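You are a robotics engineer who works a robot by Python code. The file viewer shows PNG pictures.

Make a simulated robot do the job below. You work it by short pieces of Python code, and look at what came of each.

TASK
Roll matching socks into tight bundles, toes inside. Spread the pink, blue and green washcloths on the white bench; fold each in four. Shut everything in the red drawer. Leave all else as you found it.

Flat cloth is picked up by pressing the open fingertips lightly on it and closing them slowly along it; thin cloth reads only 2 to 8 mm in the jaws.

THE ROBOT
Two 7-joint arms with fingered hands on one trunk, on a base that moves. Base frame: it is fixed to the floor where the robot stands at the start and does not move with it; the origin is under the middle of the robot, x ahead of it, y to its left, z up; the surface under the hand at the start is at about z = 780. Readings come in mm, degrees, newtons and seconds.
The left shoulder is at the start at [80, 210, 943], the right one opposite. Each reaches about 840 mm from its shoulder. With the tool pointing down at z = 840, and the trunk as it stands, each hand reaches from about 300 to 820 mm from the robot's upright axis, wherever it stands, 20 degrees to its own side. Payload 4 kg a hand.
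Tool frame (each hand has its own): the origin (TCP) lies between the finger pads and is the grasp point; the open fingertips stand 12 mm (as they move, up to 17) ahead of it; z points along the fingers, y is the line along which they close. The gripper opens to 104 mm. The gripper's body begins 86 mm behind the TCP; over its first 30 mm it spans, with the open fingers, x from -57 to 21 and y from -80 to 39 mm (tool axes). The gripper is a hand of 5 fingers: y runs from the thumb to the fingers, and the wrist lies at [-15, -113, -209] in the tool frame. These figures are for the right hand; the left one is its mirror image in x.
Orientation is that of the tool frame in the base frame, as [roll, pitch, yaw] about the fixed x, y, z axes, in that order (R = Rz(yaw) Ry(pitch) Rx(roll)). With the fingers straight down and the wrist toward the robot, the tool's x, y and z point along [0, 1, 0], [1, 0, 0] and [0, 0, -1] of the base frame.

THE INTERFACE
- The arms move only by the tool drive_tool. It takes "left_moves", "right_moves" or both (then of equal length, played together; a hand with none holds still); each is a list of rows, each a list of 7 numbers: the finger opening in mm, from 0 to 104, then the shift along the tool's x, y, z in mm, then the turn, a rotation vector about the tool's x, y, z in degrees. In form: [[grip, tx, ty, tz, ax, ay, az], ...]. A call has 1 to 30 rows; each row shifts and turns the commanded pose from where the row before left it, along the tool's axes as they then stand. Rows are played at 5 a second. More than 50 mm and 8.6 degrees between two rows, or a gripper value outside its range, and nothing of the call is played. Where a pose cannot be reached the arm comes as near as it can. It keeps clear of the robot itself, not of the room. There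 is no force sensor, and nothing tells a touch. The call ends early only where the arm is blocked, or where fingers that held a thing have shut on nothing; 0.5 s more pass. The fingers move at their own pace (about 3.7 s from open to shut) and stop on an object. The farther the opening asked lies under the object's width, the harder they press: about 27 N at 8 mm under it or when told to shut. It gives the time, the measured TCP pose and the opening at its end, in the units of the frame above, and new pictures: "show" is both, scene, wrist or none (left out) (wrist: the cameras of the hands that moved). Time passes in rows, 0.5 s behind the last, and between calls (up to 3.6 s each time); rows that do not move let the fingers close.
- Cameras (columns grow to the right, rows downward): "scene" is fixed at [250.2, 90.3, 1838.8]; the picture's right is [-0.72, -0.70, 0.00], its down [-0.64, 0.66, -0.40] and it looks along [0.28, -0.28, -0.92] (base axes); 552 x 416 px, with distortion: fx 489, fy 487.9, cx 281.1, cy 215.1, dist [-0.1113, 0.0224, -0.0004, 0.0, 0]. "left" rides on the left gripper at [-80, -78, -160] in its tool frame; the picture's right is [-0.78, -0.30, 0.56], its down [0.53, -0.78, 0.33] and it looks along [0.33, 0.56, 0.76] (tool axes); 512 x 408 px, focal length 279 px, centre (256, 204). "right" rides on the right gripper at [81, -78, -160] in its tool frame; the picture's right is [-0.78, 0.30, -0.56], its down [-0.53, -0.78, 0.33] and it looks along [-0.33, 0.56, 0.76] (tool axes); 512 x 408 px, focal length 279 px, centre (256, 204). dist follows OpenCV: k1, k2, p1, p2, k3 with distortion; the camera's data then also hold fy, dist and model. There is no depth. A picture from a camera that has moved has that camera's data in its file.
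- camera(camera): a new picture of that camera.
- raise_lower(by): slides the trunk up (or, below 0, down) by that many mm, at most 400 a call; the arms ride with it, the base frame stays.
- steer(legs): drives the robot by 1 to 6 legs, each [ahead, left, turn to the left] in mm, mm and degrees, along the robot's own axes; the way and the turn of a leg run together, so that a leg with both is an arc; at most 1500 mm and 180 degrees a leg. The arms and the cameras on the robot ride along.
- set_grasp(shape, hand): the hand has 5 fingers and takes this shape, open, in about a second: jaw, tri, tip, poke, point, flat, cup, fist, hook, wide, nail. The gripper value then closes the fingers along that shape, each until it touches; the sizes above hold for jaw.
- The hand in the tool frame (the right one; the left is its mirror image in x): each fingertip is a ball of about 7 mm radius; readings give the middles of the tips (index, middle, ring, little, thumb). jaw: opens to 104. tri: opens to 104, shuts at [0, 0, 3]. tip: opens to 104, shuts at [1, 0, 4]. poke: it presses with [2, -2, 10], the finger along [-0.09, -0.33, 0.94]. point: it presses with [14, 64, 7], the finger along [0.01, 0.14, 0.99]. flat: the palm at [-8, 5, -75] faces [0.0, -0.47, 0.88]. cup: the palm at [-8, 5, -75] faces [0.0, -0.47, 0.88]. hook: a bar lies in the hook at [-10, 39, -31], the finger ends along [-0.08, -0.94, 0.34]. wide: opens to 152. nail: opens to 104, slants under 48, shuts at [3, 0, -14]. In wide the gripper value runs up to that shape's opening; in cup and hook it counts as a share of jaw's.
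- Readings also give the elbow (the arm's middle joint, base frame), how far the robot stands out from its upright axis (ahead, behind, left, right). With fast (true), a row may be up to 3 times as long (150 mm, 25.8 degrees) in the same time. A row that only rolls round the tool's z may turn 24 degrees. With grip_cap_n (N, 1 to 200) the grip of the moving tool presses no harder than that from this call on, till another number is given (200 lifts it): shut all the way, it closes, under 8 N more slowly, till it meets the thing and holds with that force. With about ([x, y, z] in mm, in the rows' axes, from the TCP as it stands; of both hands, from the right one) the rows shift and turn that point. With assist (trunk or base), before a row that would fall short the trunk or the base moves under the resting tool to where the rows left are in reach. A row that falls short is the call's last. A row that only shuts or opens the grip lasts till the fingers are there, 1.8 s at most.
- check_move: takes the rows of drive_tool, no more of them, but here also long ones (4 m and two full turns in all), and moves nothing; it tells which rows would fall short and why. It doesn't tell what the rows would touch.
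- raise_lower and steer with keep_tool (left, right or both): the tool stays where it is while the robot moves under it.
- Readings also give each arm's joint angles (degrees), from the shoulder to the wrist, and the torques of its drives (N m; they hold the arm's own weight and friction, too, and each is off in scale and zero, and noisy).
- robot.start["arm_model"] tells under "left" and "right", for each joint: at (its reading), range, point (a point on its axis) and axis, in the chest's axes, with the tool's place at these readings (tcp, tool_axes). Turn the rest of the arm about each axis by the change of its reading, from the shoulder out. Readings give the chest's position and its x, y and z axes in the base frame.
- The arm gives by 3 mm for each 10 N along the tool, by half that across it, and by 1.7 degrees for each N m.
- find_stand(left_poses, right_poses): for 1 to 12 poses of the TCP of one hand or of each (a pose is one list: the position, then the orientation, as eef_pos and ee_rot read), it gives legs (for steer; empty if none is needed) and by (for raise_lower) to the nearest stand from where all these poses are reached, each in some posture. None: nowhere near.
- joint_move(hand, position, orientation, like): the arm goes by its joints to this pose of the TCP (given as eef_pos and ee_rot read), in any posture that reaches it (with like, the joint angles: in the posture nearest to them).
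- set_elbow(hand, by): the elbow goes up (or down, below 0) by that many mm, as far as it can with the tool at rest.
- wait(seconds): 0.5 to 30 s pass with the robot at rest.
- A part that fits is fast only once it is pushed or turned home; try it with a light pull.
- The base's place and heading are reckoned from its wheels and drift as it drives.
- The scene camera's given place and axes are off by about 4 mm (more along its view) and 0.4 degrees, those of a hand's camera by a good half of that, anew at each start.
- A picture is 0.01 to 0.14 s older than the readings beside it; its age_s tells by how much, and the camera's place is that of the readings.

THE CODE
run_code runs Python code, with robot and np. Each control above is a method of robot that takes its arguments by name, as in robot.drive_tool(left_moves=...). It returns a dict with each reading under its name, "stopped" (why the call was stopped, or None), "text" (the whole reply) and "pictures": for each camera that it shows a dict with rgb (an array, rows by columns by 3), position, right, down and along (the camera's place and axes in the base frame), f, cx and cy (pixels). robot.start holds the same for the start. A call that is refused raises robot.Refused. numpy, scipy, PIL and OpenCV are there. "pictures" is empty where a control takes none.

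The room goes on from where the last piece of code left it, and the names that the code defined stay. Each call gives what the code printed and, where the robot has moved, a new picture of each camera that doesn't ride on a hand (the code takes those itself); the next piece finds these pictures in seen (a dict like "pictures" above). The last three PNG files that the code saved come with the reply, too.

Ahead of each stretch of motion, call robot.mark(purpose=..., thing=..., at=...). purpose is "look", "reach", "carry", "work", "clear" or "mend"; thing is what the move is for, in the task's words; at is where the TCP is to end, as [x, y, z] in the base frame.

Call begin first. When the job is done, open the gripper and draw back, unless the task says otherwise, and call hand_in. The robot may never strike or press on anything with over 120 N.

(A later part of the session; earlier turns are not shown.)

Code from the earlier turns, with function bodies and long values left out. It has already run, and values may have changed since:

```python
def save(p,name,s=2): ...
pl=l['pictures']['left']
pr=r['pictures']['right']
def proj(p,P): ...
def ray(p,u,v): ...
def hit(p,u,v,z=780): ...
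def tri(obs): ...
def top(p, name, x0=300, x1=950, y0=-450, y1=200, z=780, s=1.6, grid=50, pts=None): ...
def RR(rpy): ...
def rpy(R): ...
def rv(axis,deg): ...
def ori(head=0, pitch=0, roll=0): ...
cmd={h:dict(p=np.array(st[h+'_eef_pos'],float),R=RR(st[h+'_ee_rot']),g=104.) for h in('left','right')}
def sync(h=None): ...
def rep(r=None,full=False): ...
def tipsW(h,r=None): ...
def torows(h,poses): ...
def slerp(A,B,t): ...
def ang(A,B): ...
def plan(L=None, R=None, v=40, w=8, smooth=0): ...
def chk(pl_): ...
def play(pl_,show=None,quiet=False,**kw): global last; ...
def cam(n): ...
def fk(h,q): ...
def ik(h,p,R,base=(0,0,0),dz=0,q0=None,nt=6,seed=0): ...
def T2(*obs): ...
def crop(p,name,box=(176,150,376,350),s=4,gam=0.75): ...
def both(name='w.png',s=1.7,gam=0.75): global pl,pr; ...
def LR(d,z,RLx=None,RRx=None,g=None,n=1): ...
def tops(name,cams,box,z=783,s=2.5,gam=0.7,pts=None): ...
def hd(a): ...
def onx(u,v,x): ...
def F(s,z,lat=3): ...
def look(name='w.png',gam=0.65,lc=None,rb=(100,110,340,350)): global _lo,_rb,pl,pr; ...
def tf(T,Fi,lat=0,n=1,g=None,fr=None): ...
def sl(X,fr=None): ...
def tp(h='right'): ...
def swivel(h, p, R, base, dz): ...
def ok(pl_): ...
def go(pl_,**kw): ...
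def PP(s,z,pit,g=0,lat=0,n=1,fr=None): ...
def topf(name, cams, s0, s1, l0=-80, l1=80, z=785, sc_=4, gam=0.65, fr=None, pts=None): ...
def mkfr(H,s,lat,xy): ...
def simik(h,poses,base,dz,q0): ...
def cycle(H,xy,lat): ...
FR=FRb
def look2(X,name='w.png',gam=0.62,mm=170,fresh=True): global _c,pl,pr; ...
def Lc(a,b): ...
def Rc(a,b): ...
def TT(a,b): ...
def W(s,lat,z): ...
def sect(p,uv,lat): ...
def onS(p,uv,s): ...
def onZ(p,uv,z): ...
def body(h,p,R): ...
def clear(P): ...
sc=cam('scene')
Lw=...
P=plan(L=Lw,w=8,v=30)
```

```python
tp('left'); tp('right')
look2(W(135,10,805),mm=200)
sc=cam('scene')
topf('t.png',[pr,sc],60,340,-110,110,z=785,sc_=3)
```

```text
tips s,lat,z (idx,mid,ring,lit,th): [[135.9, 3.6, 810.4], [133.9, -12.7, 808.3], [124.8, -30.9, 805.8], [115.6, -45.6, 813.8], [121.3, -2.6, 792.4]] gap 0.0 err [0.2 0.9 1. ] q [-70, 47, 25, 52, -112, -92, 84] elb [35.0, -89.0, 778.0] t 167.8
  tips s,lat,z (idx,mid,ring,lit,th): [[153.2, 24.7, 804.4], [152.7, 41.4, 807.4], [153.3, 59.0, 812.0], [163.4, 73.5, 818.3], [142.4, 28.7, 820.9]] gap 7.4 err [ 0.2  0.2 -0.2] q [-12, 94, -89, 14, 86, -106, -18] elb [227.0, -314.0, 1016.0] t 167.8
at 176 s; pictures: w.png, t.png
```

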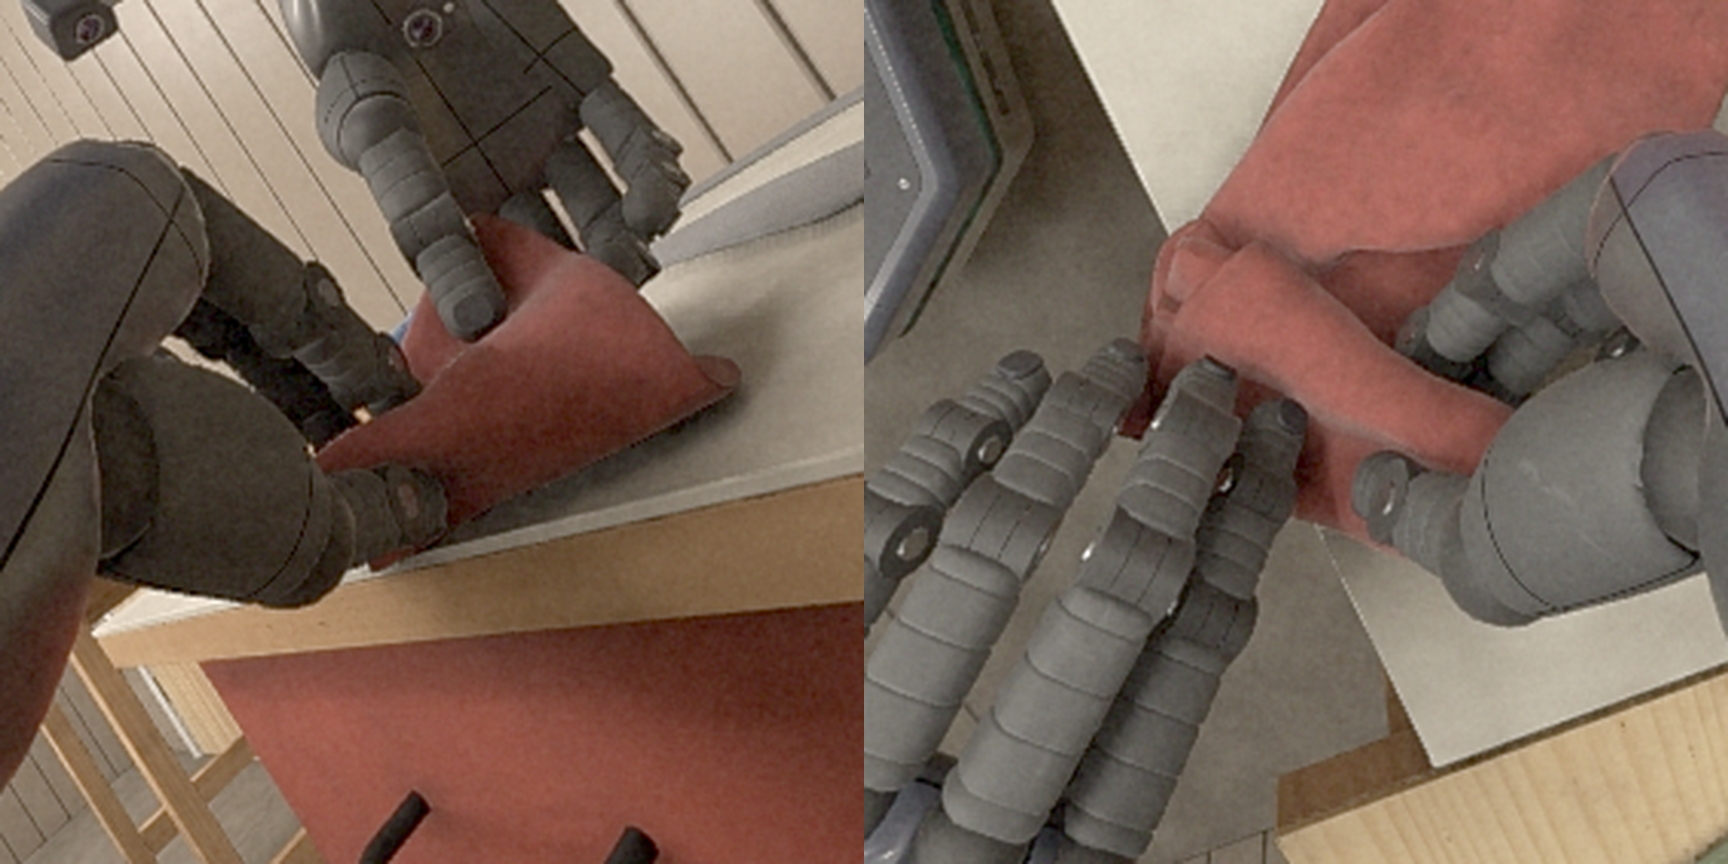

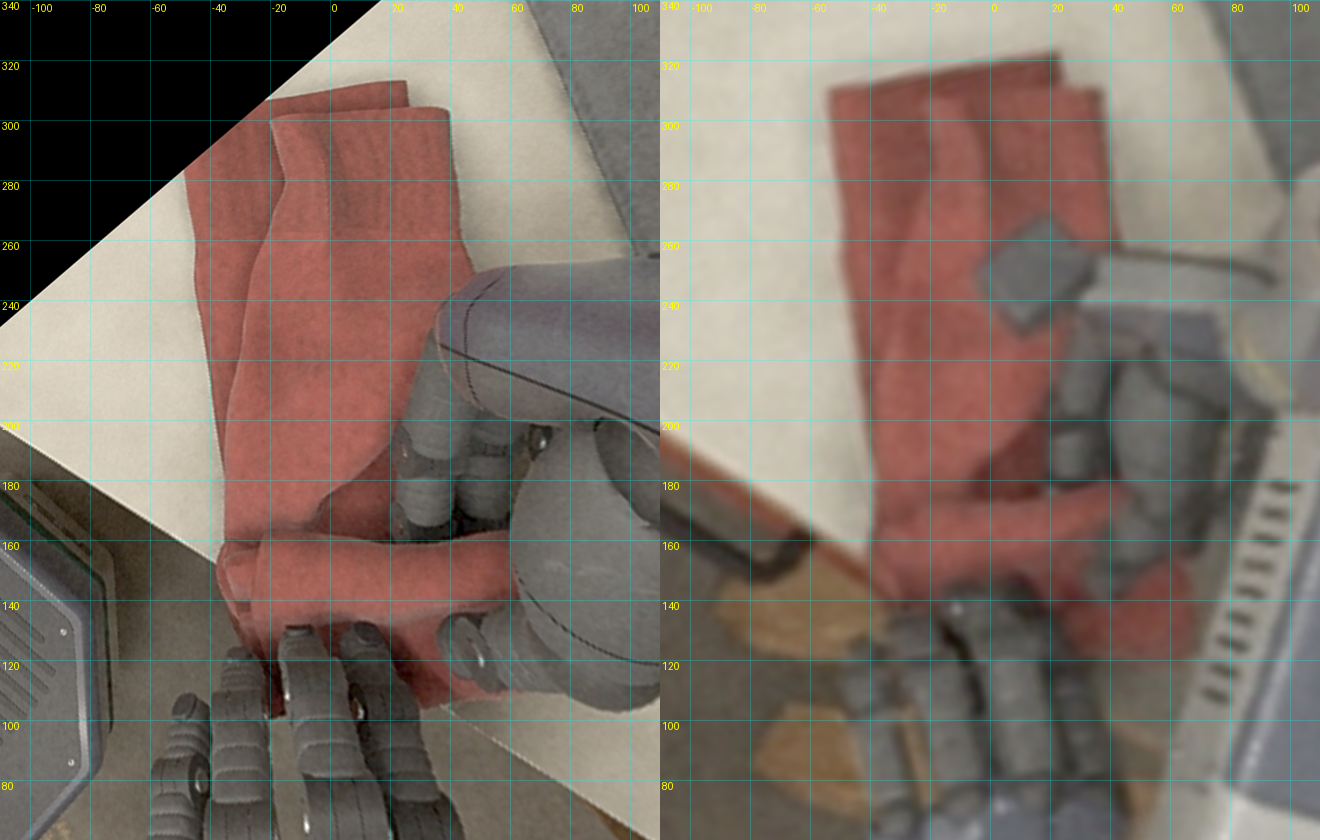

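```python
FR0=FR
FR4=mkfr(36,128,-2,cmd['left']['p'][:2]+0)
print(sl(cmd['left']['p']),sl(cmd['left']['p'],FR4))
FR4=mkfr(36,sl(cmd['left']['p'])[0],-2,cmd['left']['p'][:2]+0)
FRm=mkfr(33,sl(cmd['left']['p'])[0],-2,cmd['left']['p'][:2]+0)
st=(None,None,None)
Lw=[st,st,st,PP(105,808,44,0,-2,fr=FRm),PP(88,815,25,0,-2,fr=FR4),PP(85,825,3,0,-2,fr=FR4),PP(97,830,-20,0,-2,fr=FR4),PP(114,826,-38,0,-2,fr=FR4),PP(126,817,-50,0,-2,fr=FR4)]
Rw=[PP(153,818,-46,18,32,n=2),PP(170,836,-30,28,48),PP(178,852,-15,32,110),PP(160,857,-5,36,175),PP(120,857,10,40,215),PP(70,850,28,44,220),PP(40,835,40,46,185,fr=FRm),PP(32,815,45,46,135,fr=FR4),PP(38,797,45,46,90,fr=FR4)]
P=plan(L=Lw,R=Rw); print(len(P['left']),ok(P),clear(P))
```

```text
[123.8  -2.  804.8] [128.   -2.  804.8]
22 True [21, 22, 35, 47, 70, 96, 120, 124, 116, 89, 52, 9, 8, 50, 89, 99, 112, 116, 124, 127, 116, 100]
at 180 s; pictures: scene
```

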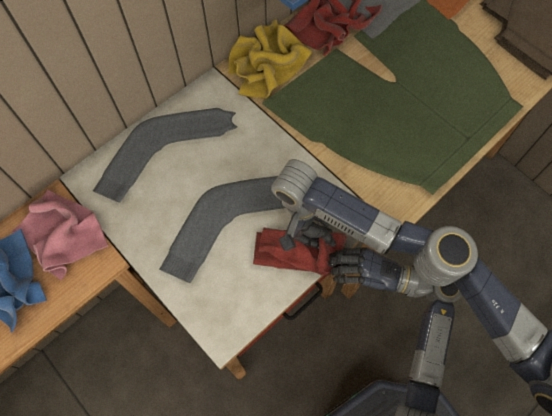

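```python
Rw=[PP(153,818,-46,18,32,n=2),PP(170,836,-30,28,48),PP(178,852,-15,32,120),PP(160,857,-5,36,195),PP(120,857,10,40,235),PP(70,850,28,44,230),PP(40,835,40,46,185,fr=FRm),PP(32,815,45,46,135,fr=FR4),PP(38,797,45,46,90,fr=FR4)]
P=plan(L=Lw,R=Rw); print(len(P['left']),ok(P),clear(P))
if min(clear(P))>15:
    robot.mark(purpose='work',thing='red socks',at=[float(x) for x in Lw[-1][0]])
    go(P); FR=FR4
    look2(W(110,15,800),mm=220)
    sc=cam('scene')
    topf('t.png',[pl,pr,sc],40,300,-90,110,z=785,sc_=3)
```

```text
22 True [21, 22, 35, 47, 74, 104, 129, 136, 129, 94, 61, 22, 19, 55, 94, 101, 112, 116, 124, 127, 116, 100]
  tips s,lat,z (idx,mid,ring,lit,th): [[127.4, 3.7, 809.5], [126.0, -13.9, 810.6], [123.5, -30.7, 817.9], [132.3, -46.4, 824.4], [114.7, -1.3, 825.3]] gap 0.0 err [0.3 0.6 1.5] q [-44, 87, 70, 47, -63, -111, 50] elb [168.0, -139.0, 970.0] t 185.5
  tips s,lat,z (idx,mid,ring,lit,th): [[71.0, 90.5, 814.8], [73.3, 107.1, 815.5], [72.2, 124.4, 817.8], [67.9, 139.7, 827.9], [29.2, 100.6, 772.8]] gap 45.6 err [ 0.2 -0.2 -0.2] q [73, 37, -65, 96, 100, -54, -59] elb [-73.0, -470.0, 751.0] t 185.5
at 187 s; pictures: scene, w.png, t.png
```

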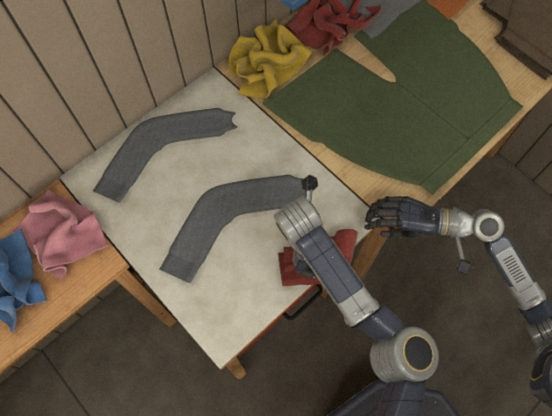

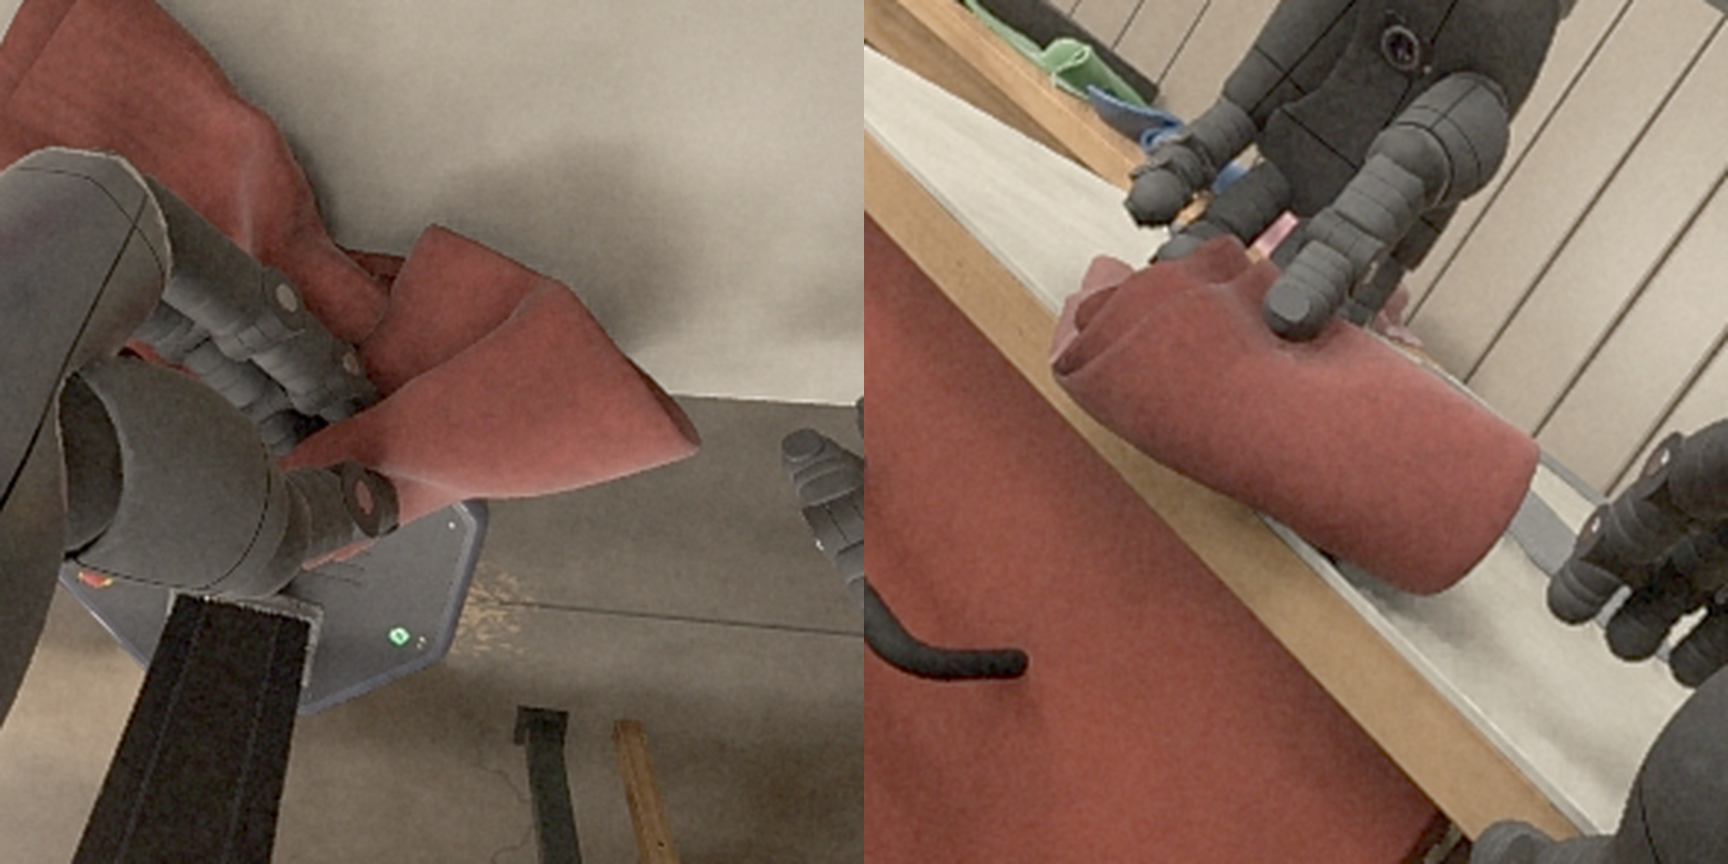

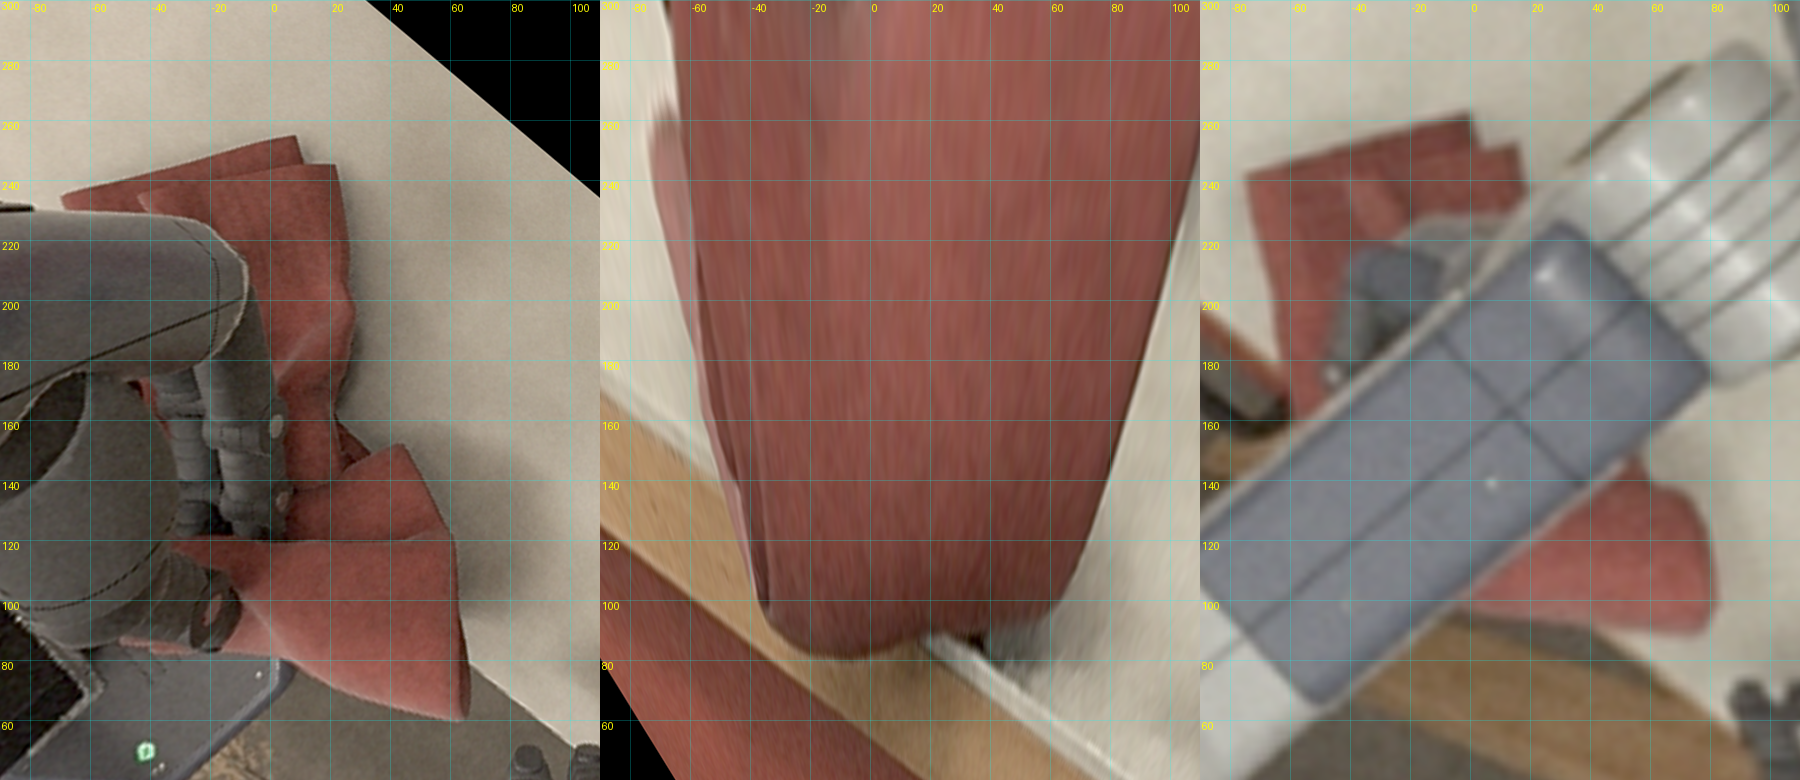

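```python
for a,b in [((698,445),(1537,445)),((565,285),(1537,445)),((698,445),(1430,592)),((698,445),(1500,540)),((435,227),(1430,592)),((565,285),(1430,592))]:
    print(a,b,TT(a,b))
print(sl(pl['position']),sl(pr['position']),sl(sc['position']))
uu,vv=proj(sc,W(130,0,800)); crop(sc,'s.png',(int(uu-60),int(vv-50),int(uu+60),int(vv+50)),8,0.7)
```

```text
(698, 445) (1537, 445) (array([ 98.,  66., 835.]), np.float64(5.0))
(565, 285) (1537, 445) (array([138.,  69., 831.]), np.float64(6.1))
(698, 445) (1430, 592) (array([ 70.,  61., 796.]), np.float64(6.2))
(698, 445) (1500, 540) (array([ 81.,  66., 812.]), np.float64(1.0))
(435, 227) (1430, 592) (array([145.,  58., 776.]), np.float64(20.1))
(565, 285) (1430, 592) (array([118.,  64., 782.]), np.float64(4.6))
[201.2  78.8 981.4] [-129.7   10.1  854.3] [ 202.8 -355.8 1838.8]
at 187 s; pictures: s.png
```

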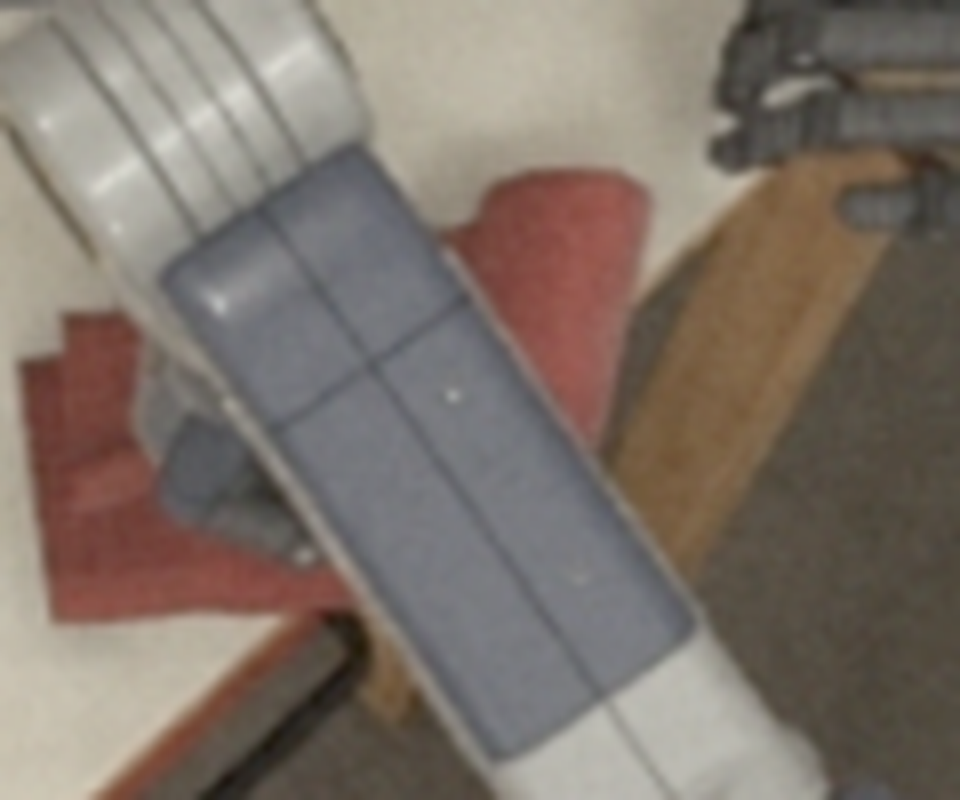

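```python
Rw=[tf((40,765),(76,828),60,n=3),tf((58,763),(90,840),33,n=3),tf((78,764),(106,841),28,n=2),tf((82,782),(104,833),28,n=5),tf((86,793),(99,817),28,n=5),tf((87,795),(97,813),28,n=3,g=0)]
Lw=[PP(122,817,-50,0,-2),PP(116,817,-50,0,-2),PP(114,817,-50,0,-2),st,st,st]
P=plan(L=Lw,R=Rw); print(len(P['left']),ok(P),clear(P),[round(x[2]) for x in Rw])
if ok(P):
    robot.mark(purpose='reach',thing='red socks',at=[float(x) for x in Rw[-1][0]])
    go(P,grip_cap_n=10)
    look2(W(105,15,805),mm=220)
```

```text
21 True [92, 80, 69, 57, 46, 34, 25, 17, 16, 16, 16, 15, 15, 15, 15, 15, 15, 16, 16, 16, 16] [58, 68, 67, 41, 12, 0]
  tips s,lat,z (idx,mid,ring,lit,th): [[115.8, 4.1, 808.2], [114.8, -13.2, 809.5], [115.5, -30.5, 816.6], [125.8, -45.3, 823.1], [104.2, -1.9, 823.2]] gap 0.0 err [1.1 1.1 0.2] q [-46, 87, 71, 49, -64, -111, 50] elb [158.0, -145.0, 971.0] t 191.2
  tips s,lat,z (idx,mid,ring,lit,th): [[100.6, 22.3, 819.6], [97.3, 40.3, 808.0], [90.7, 56.3, 806.0], [79.3, 71.3, 812.3], [87.7, 27.3, 791.1]] gap 4.8 err [ 0.3 -0.2 -0.2] q [71, 16, -66, 97, 110, -49, -82] elb [-80.0, -372.0, 705.0] t 191.2
at 191 s; pictures: scene, w.png
```

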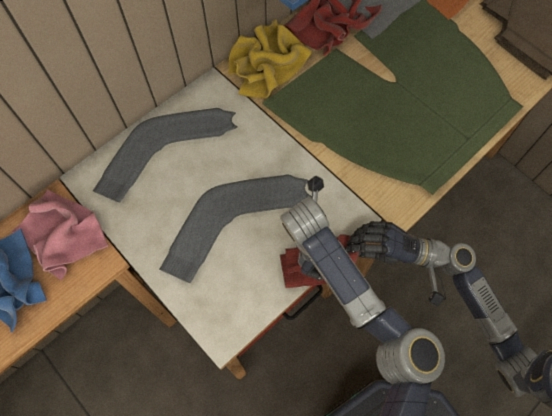

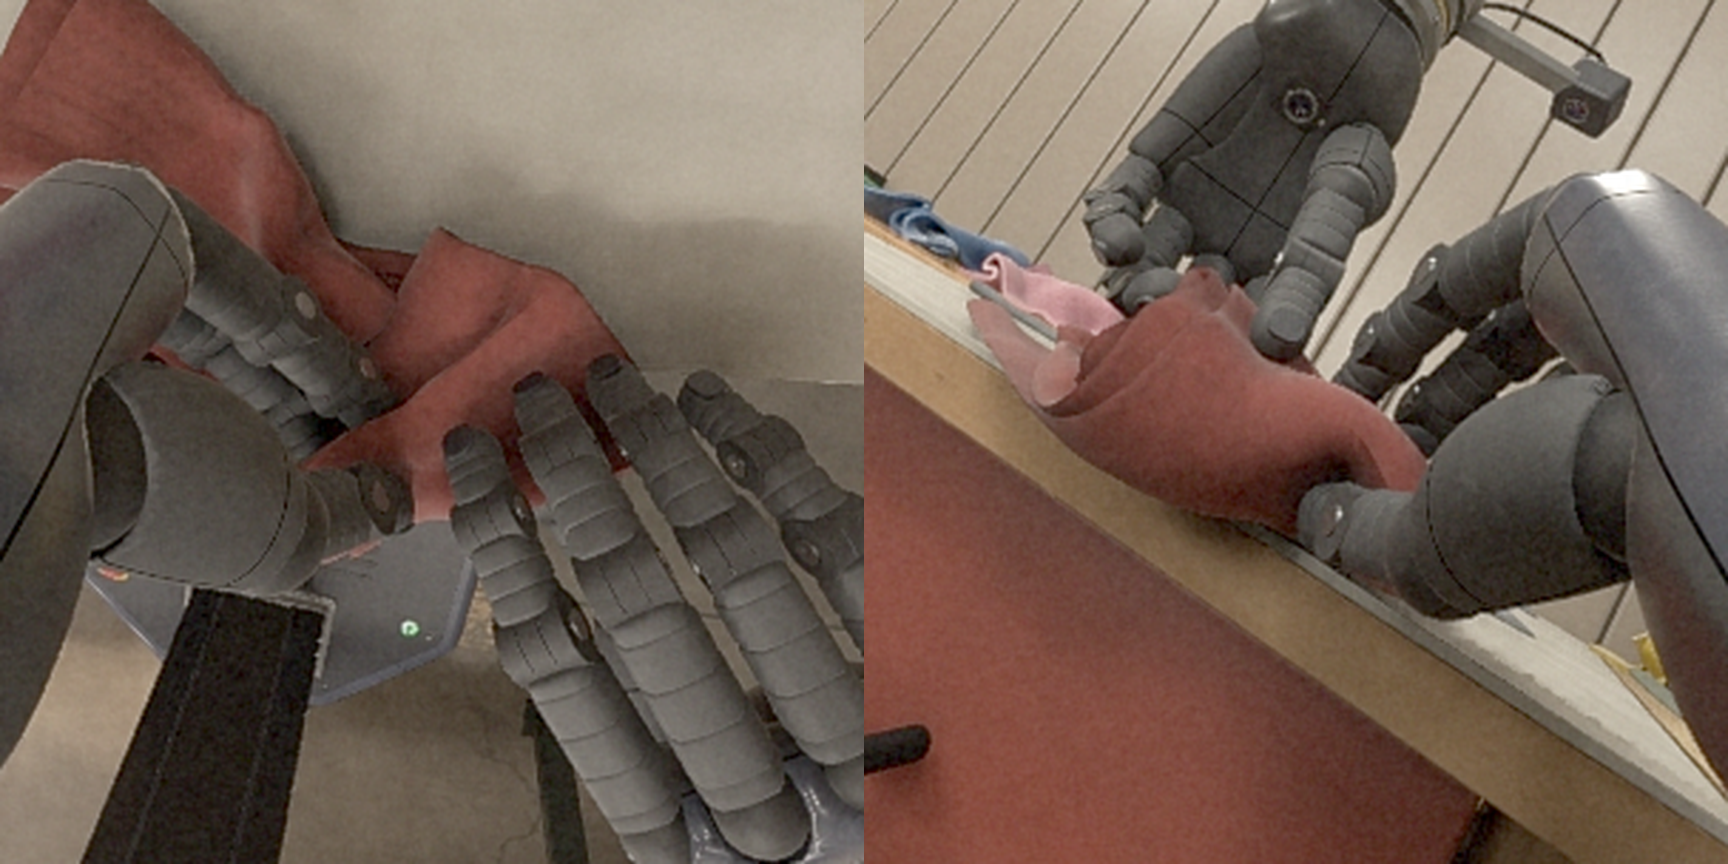

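```python
def frh(H,s,lat,fr=None):
    fr=fr or FR
    return mkfr(H,s,lat,(fr['N']+s*hd(fr['H'])+lat*hd(fr['H']-90))[:2])
def PH(s,z,pit,g,lat,H,n=1): return (W(s,lat,z),ori(H,pit),g,n)
Lw=[PP(117,820,-48,20,-2,n=3),PP(143,842,-35,26,-6),PP(180,838,-12,24,-10),PP(194,812,2,24,-10),PP(194,799,2,24,-10),PP(194,792.5,2,24,-10,n=2)]
P=plan(L=Lw); print(len(P['left']),ok(P),clear(P))
if ok(P):
    robot.mark(purpose='reach',thing='red socks',at=[float(x) for x in Lw[-1][0]])
    go(P)
    look2(W(150,0,795),mm=240)
    sc=cam('scene')
    topf('t.png',[pl,sc],40,280,-90,110,z=785,sc_=3.5)
```

```text
13 True [17, 18, 19, 31, 43, 53, 61, 62, 55, 51, 45, 44, 42]
  tips s,lat,z (idx,mid,ring,lit,th): [[214.8, -4.1, 792.0], [214.5, -21.3, 792.0], [213.7, -37.6, 796.1], [216.3, -53.7, 808.3], [175.5, -9.3, 792.1]] gap 25.0 err [0.7 0.9 3. ] q [-59, 68, 47, 63, -81, -92, 55] elb [90.0, -145.0, 871.0] t 194.1
at 194 s; pictures: scene, w.png, t.png
```

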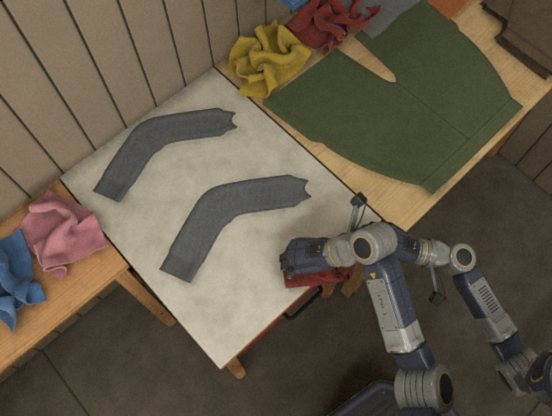

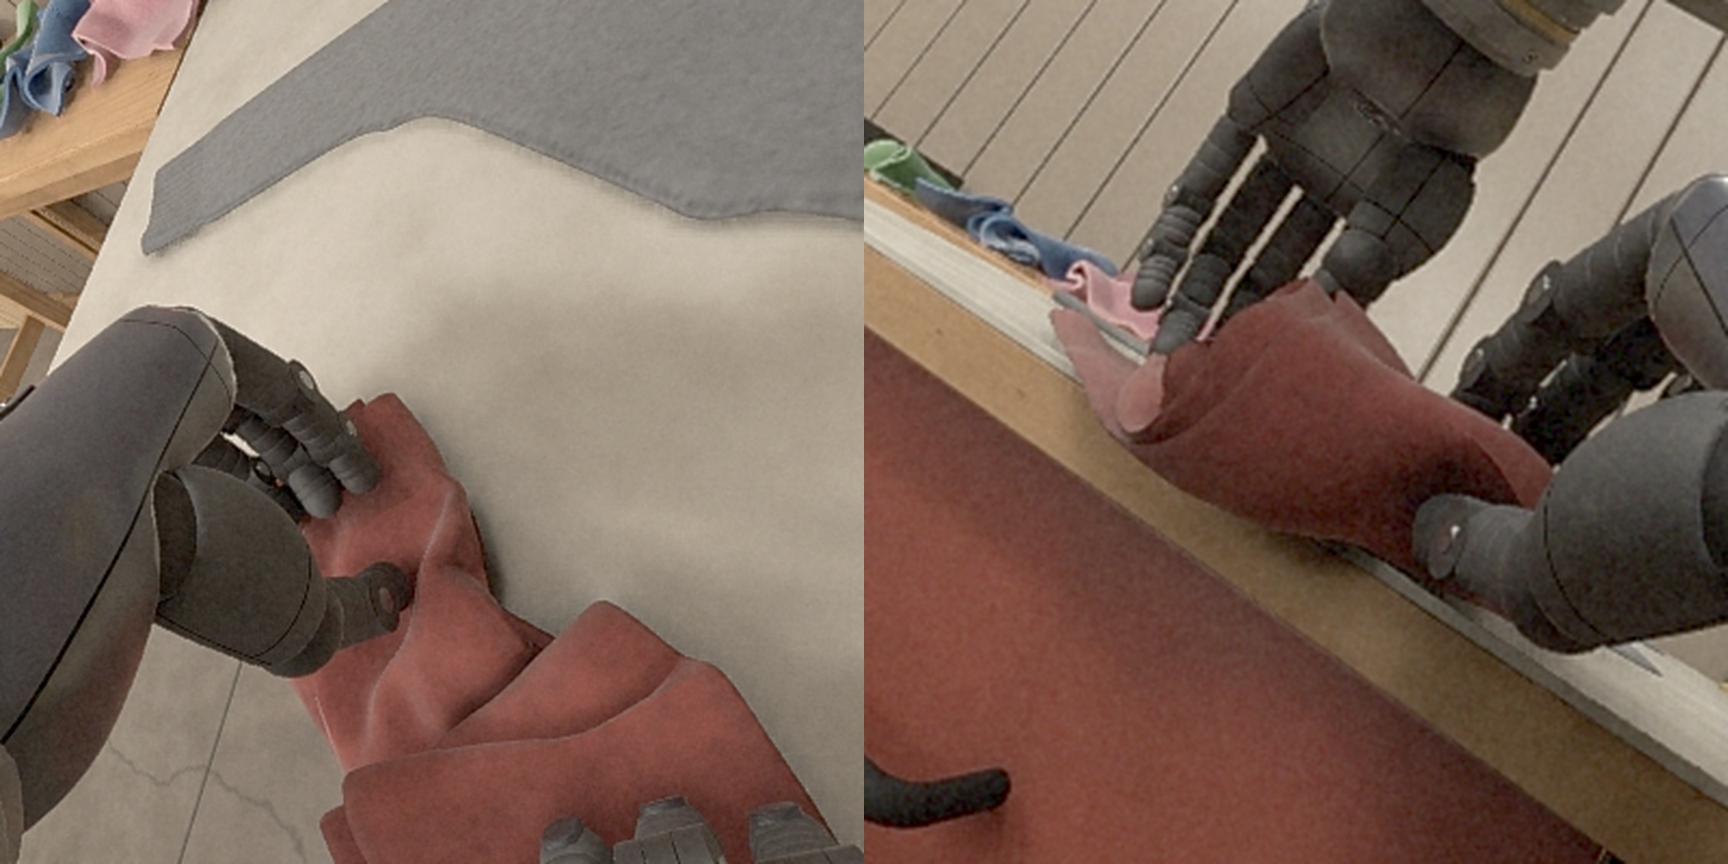

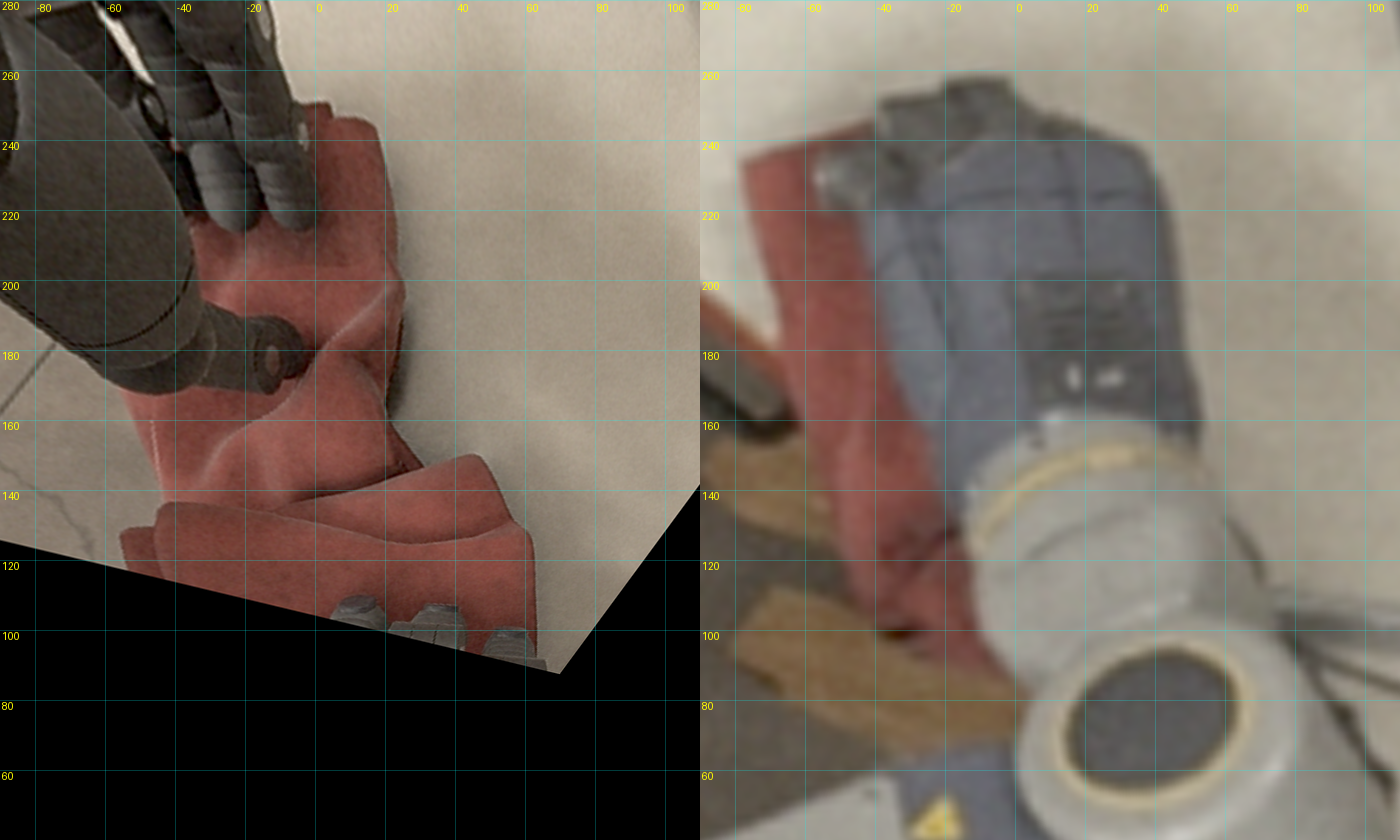

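```python
Lw=[PH(191,792.5,2,24,0,30,n=2),PH(187,792.5,2,24,10,24,n=2),PH(183,792.5,2,24,19,19,n=2)]
P=plan(L=Lw); print(len(P['left']),ok(P),clear(P))
if ok(P):
    robot.mark(purpose='work',thing='red socks',at=[float(x) for x in Lw[-1][0]])
    go(P)
    look2(W(150,10,795),mm=240)
    sc=cam('scene')
    topf('t.png',[pl,sc],40,280,-90,110,z=785,sc_=3.5)
```

```text
6 True [40, 38, 36, 35, 33, 31]
  tips s,lat,z (idx,mid,ring,lit,th): [[201.0, 30.3, 791.6], [206.4, 12.6, 792.3], [210.4, -2.3, 796.1], [217.6, -17.0, 808.3], [165.7, 13.6, 792.0]] gap 24.2 err [1.  1.6 2.9] q [-60, 68, 48, 64, -75, -84, 40] elb [85.0, -146.0, 870.0] t 195.7
at 196 s; pictures: scene, w.png, t.png
```

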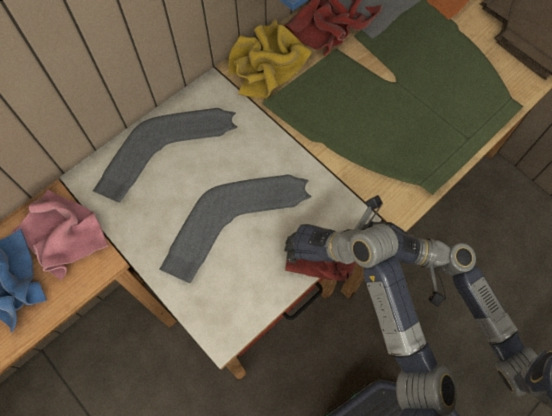

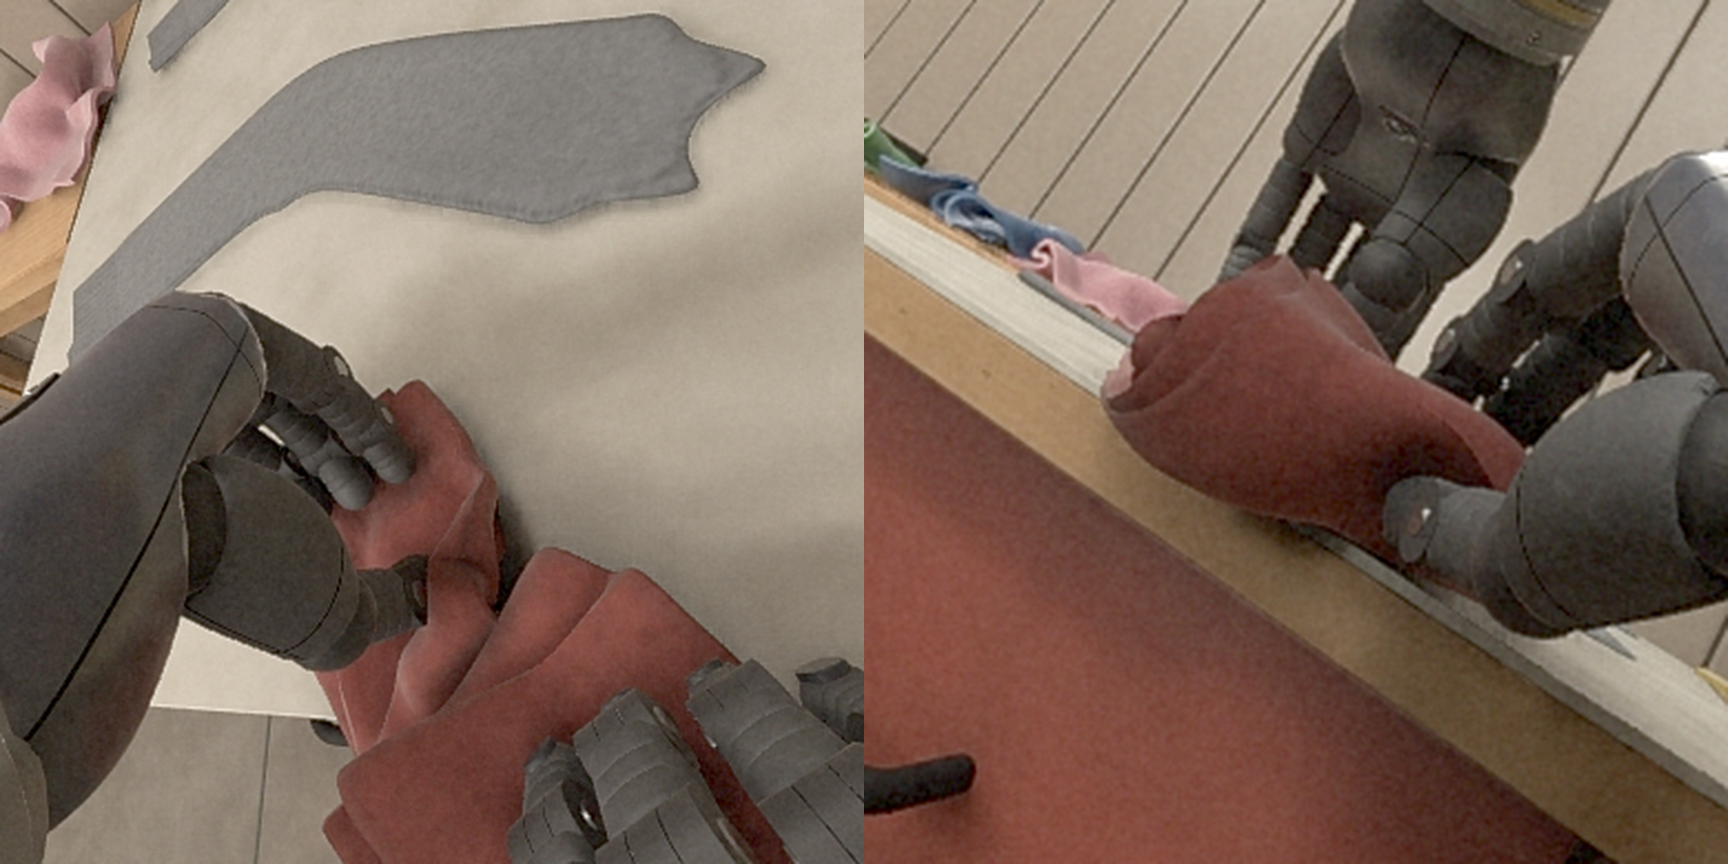

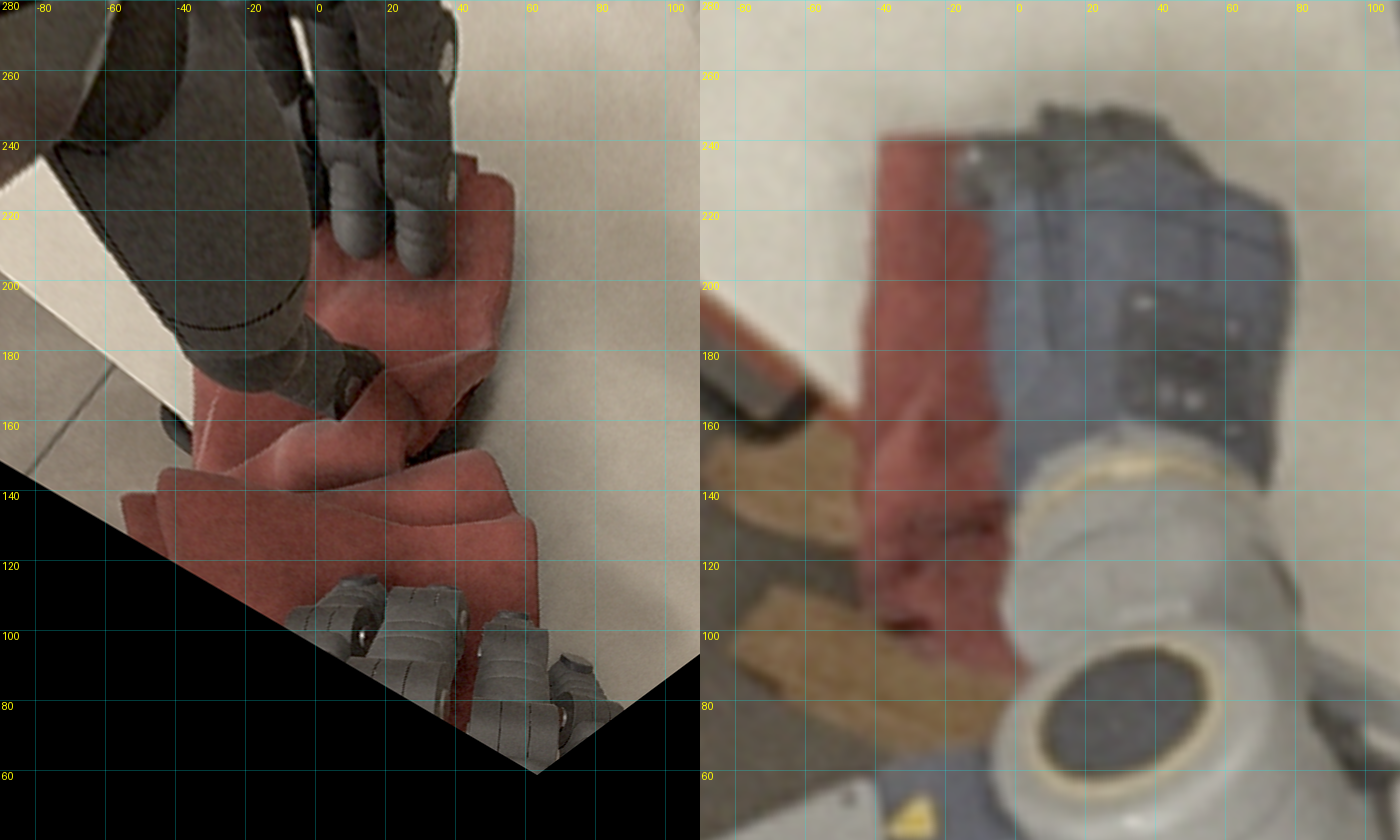

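```python
Lw=[PH(184,810,2,24,19,20),PH(200,850,3,30,-30,28),PP(200,862,6,36,-125),PP(150,862,15,42,-200),PP(95,850,30,48,-200),PP(60,830,42,52,-145),PP(55,808,48,56,-90),PP(60,798,50,58,-50)]
Rw=[st,st,PP(95,808,46,0,28),PP(98,816,20,0,28),PP(106,825,-5,0,28),PP(122,828,-27,0,28),PP(138,824,-42,0,28),PP(147,817,-50,0,28)]
P=plan(L=Lw,R=Rw); print(len(P['left']),ok(P),clear(P))
if ok(P) and min(clear(P))>14:
    robot.mark(purpose='work',thing='red socks',at=[float(x) for x in Rw[-1][0]])
    go(P)
    look2(W(135,10,800),mm=220)
    sc=cam('scene')
    topf('t.png',[pr,sc],40,280,-90,110,z=785,sc_=3.5)
```

```text
21 True [35, 56, 80, 94, 102, 114, 107, 106, 83, 59, 28, 19, 39, 74, 102, 108, 115, 124, 118, 106, 92]
  tips s,lat,z (idx,mid,ring,lit,th): [[87.8, -43.9, 823.6], [87.6, -60.8, 824.5], [84.4, -78.3, 826.6], [77.5, -92.6, 835.3], [38.6, -49.7, 769.7]] gap 57.5 err [1.  0.7 1.6] q [-80, 49, 30, 55, -111, -104, 82] elb [-4.0, -96.0, 784.0] t 201.0
  tips s,lat,z (idx,mid,ring,lit,th): [[152.3, 21.8, 804.2], [148.7, 38.8, 808.0], [150.0, 56.1, 811.9], [160.6, 70.4, 819.5], [138.2, 27.4, 822.3]] gap 4.0 err [ 0.  -0.3 -0.3] q [-11, 93, -83, 17, 79, -108, -21] elb [227.0, -317.0, 1009.0] t 201.0
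at 201 s; pictures: scene, w.png, t.png
```

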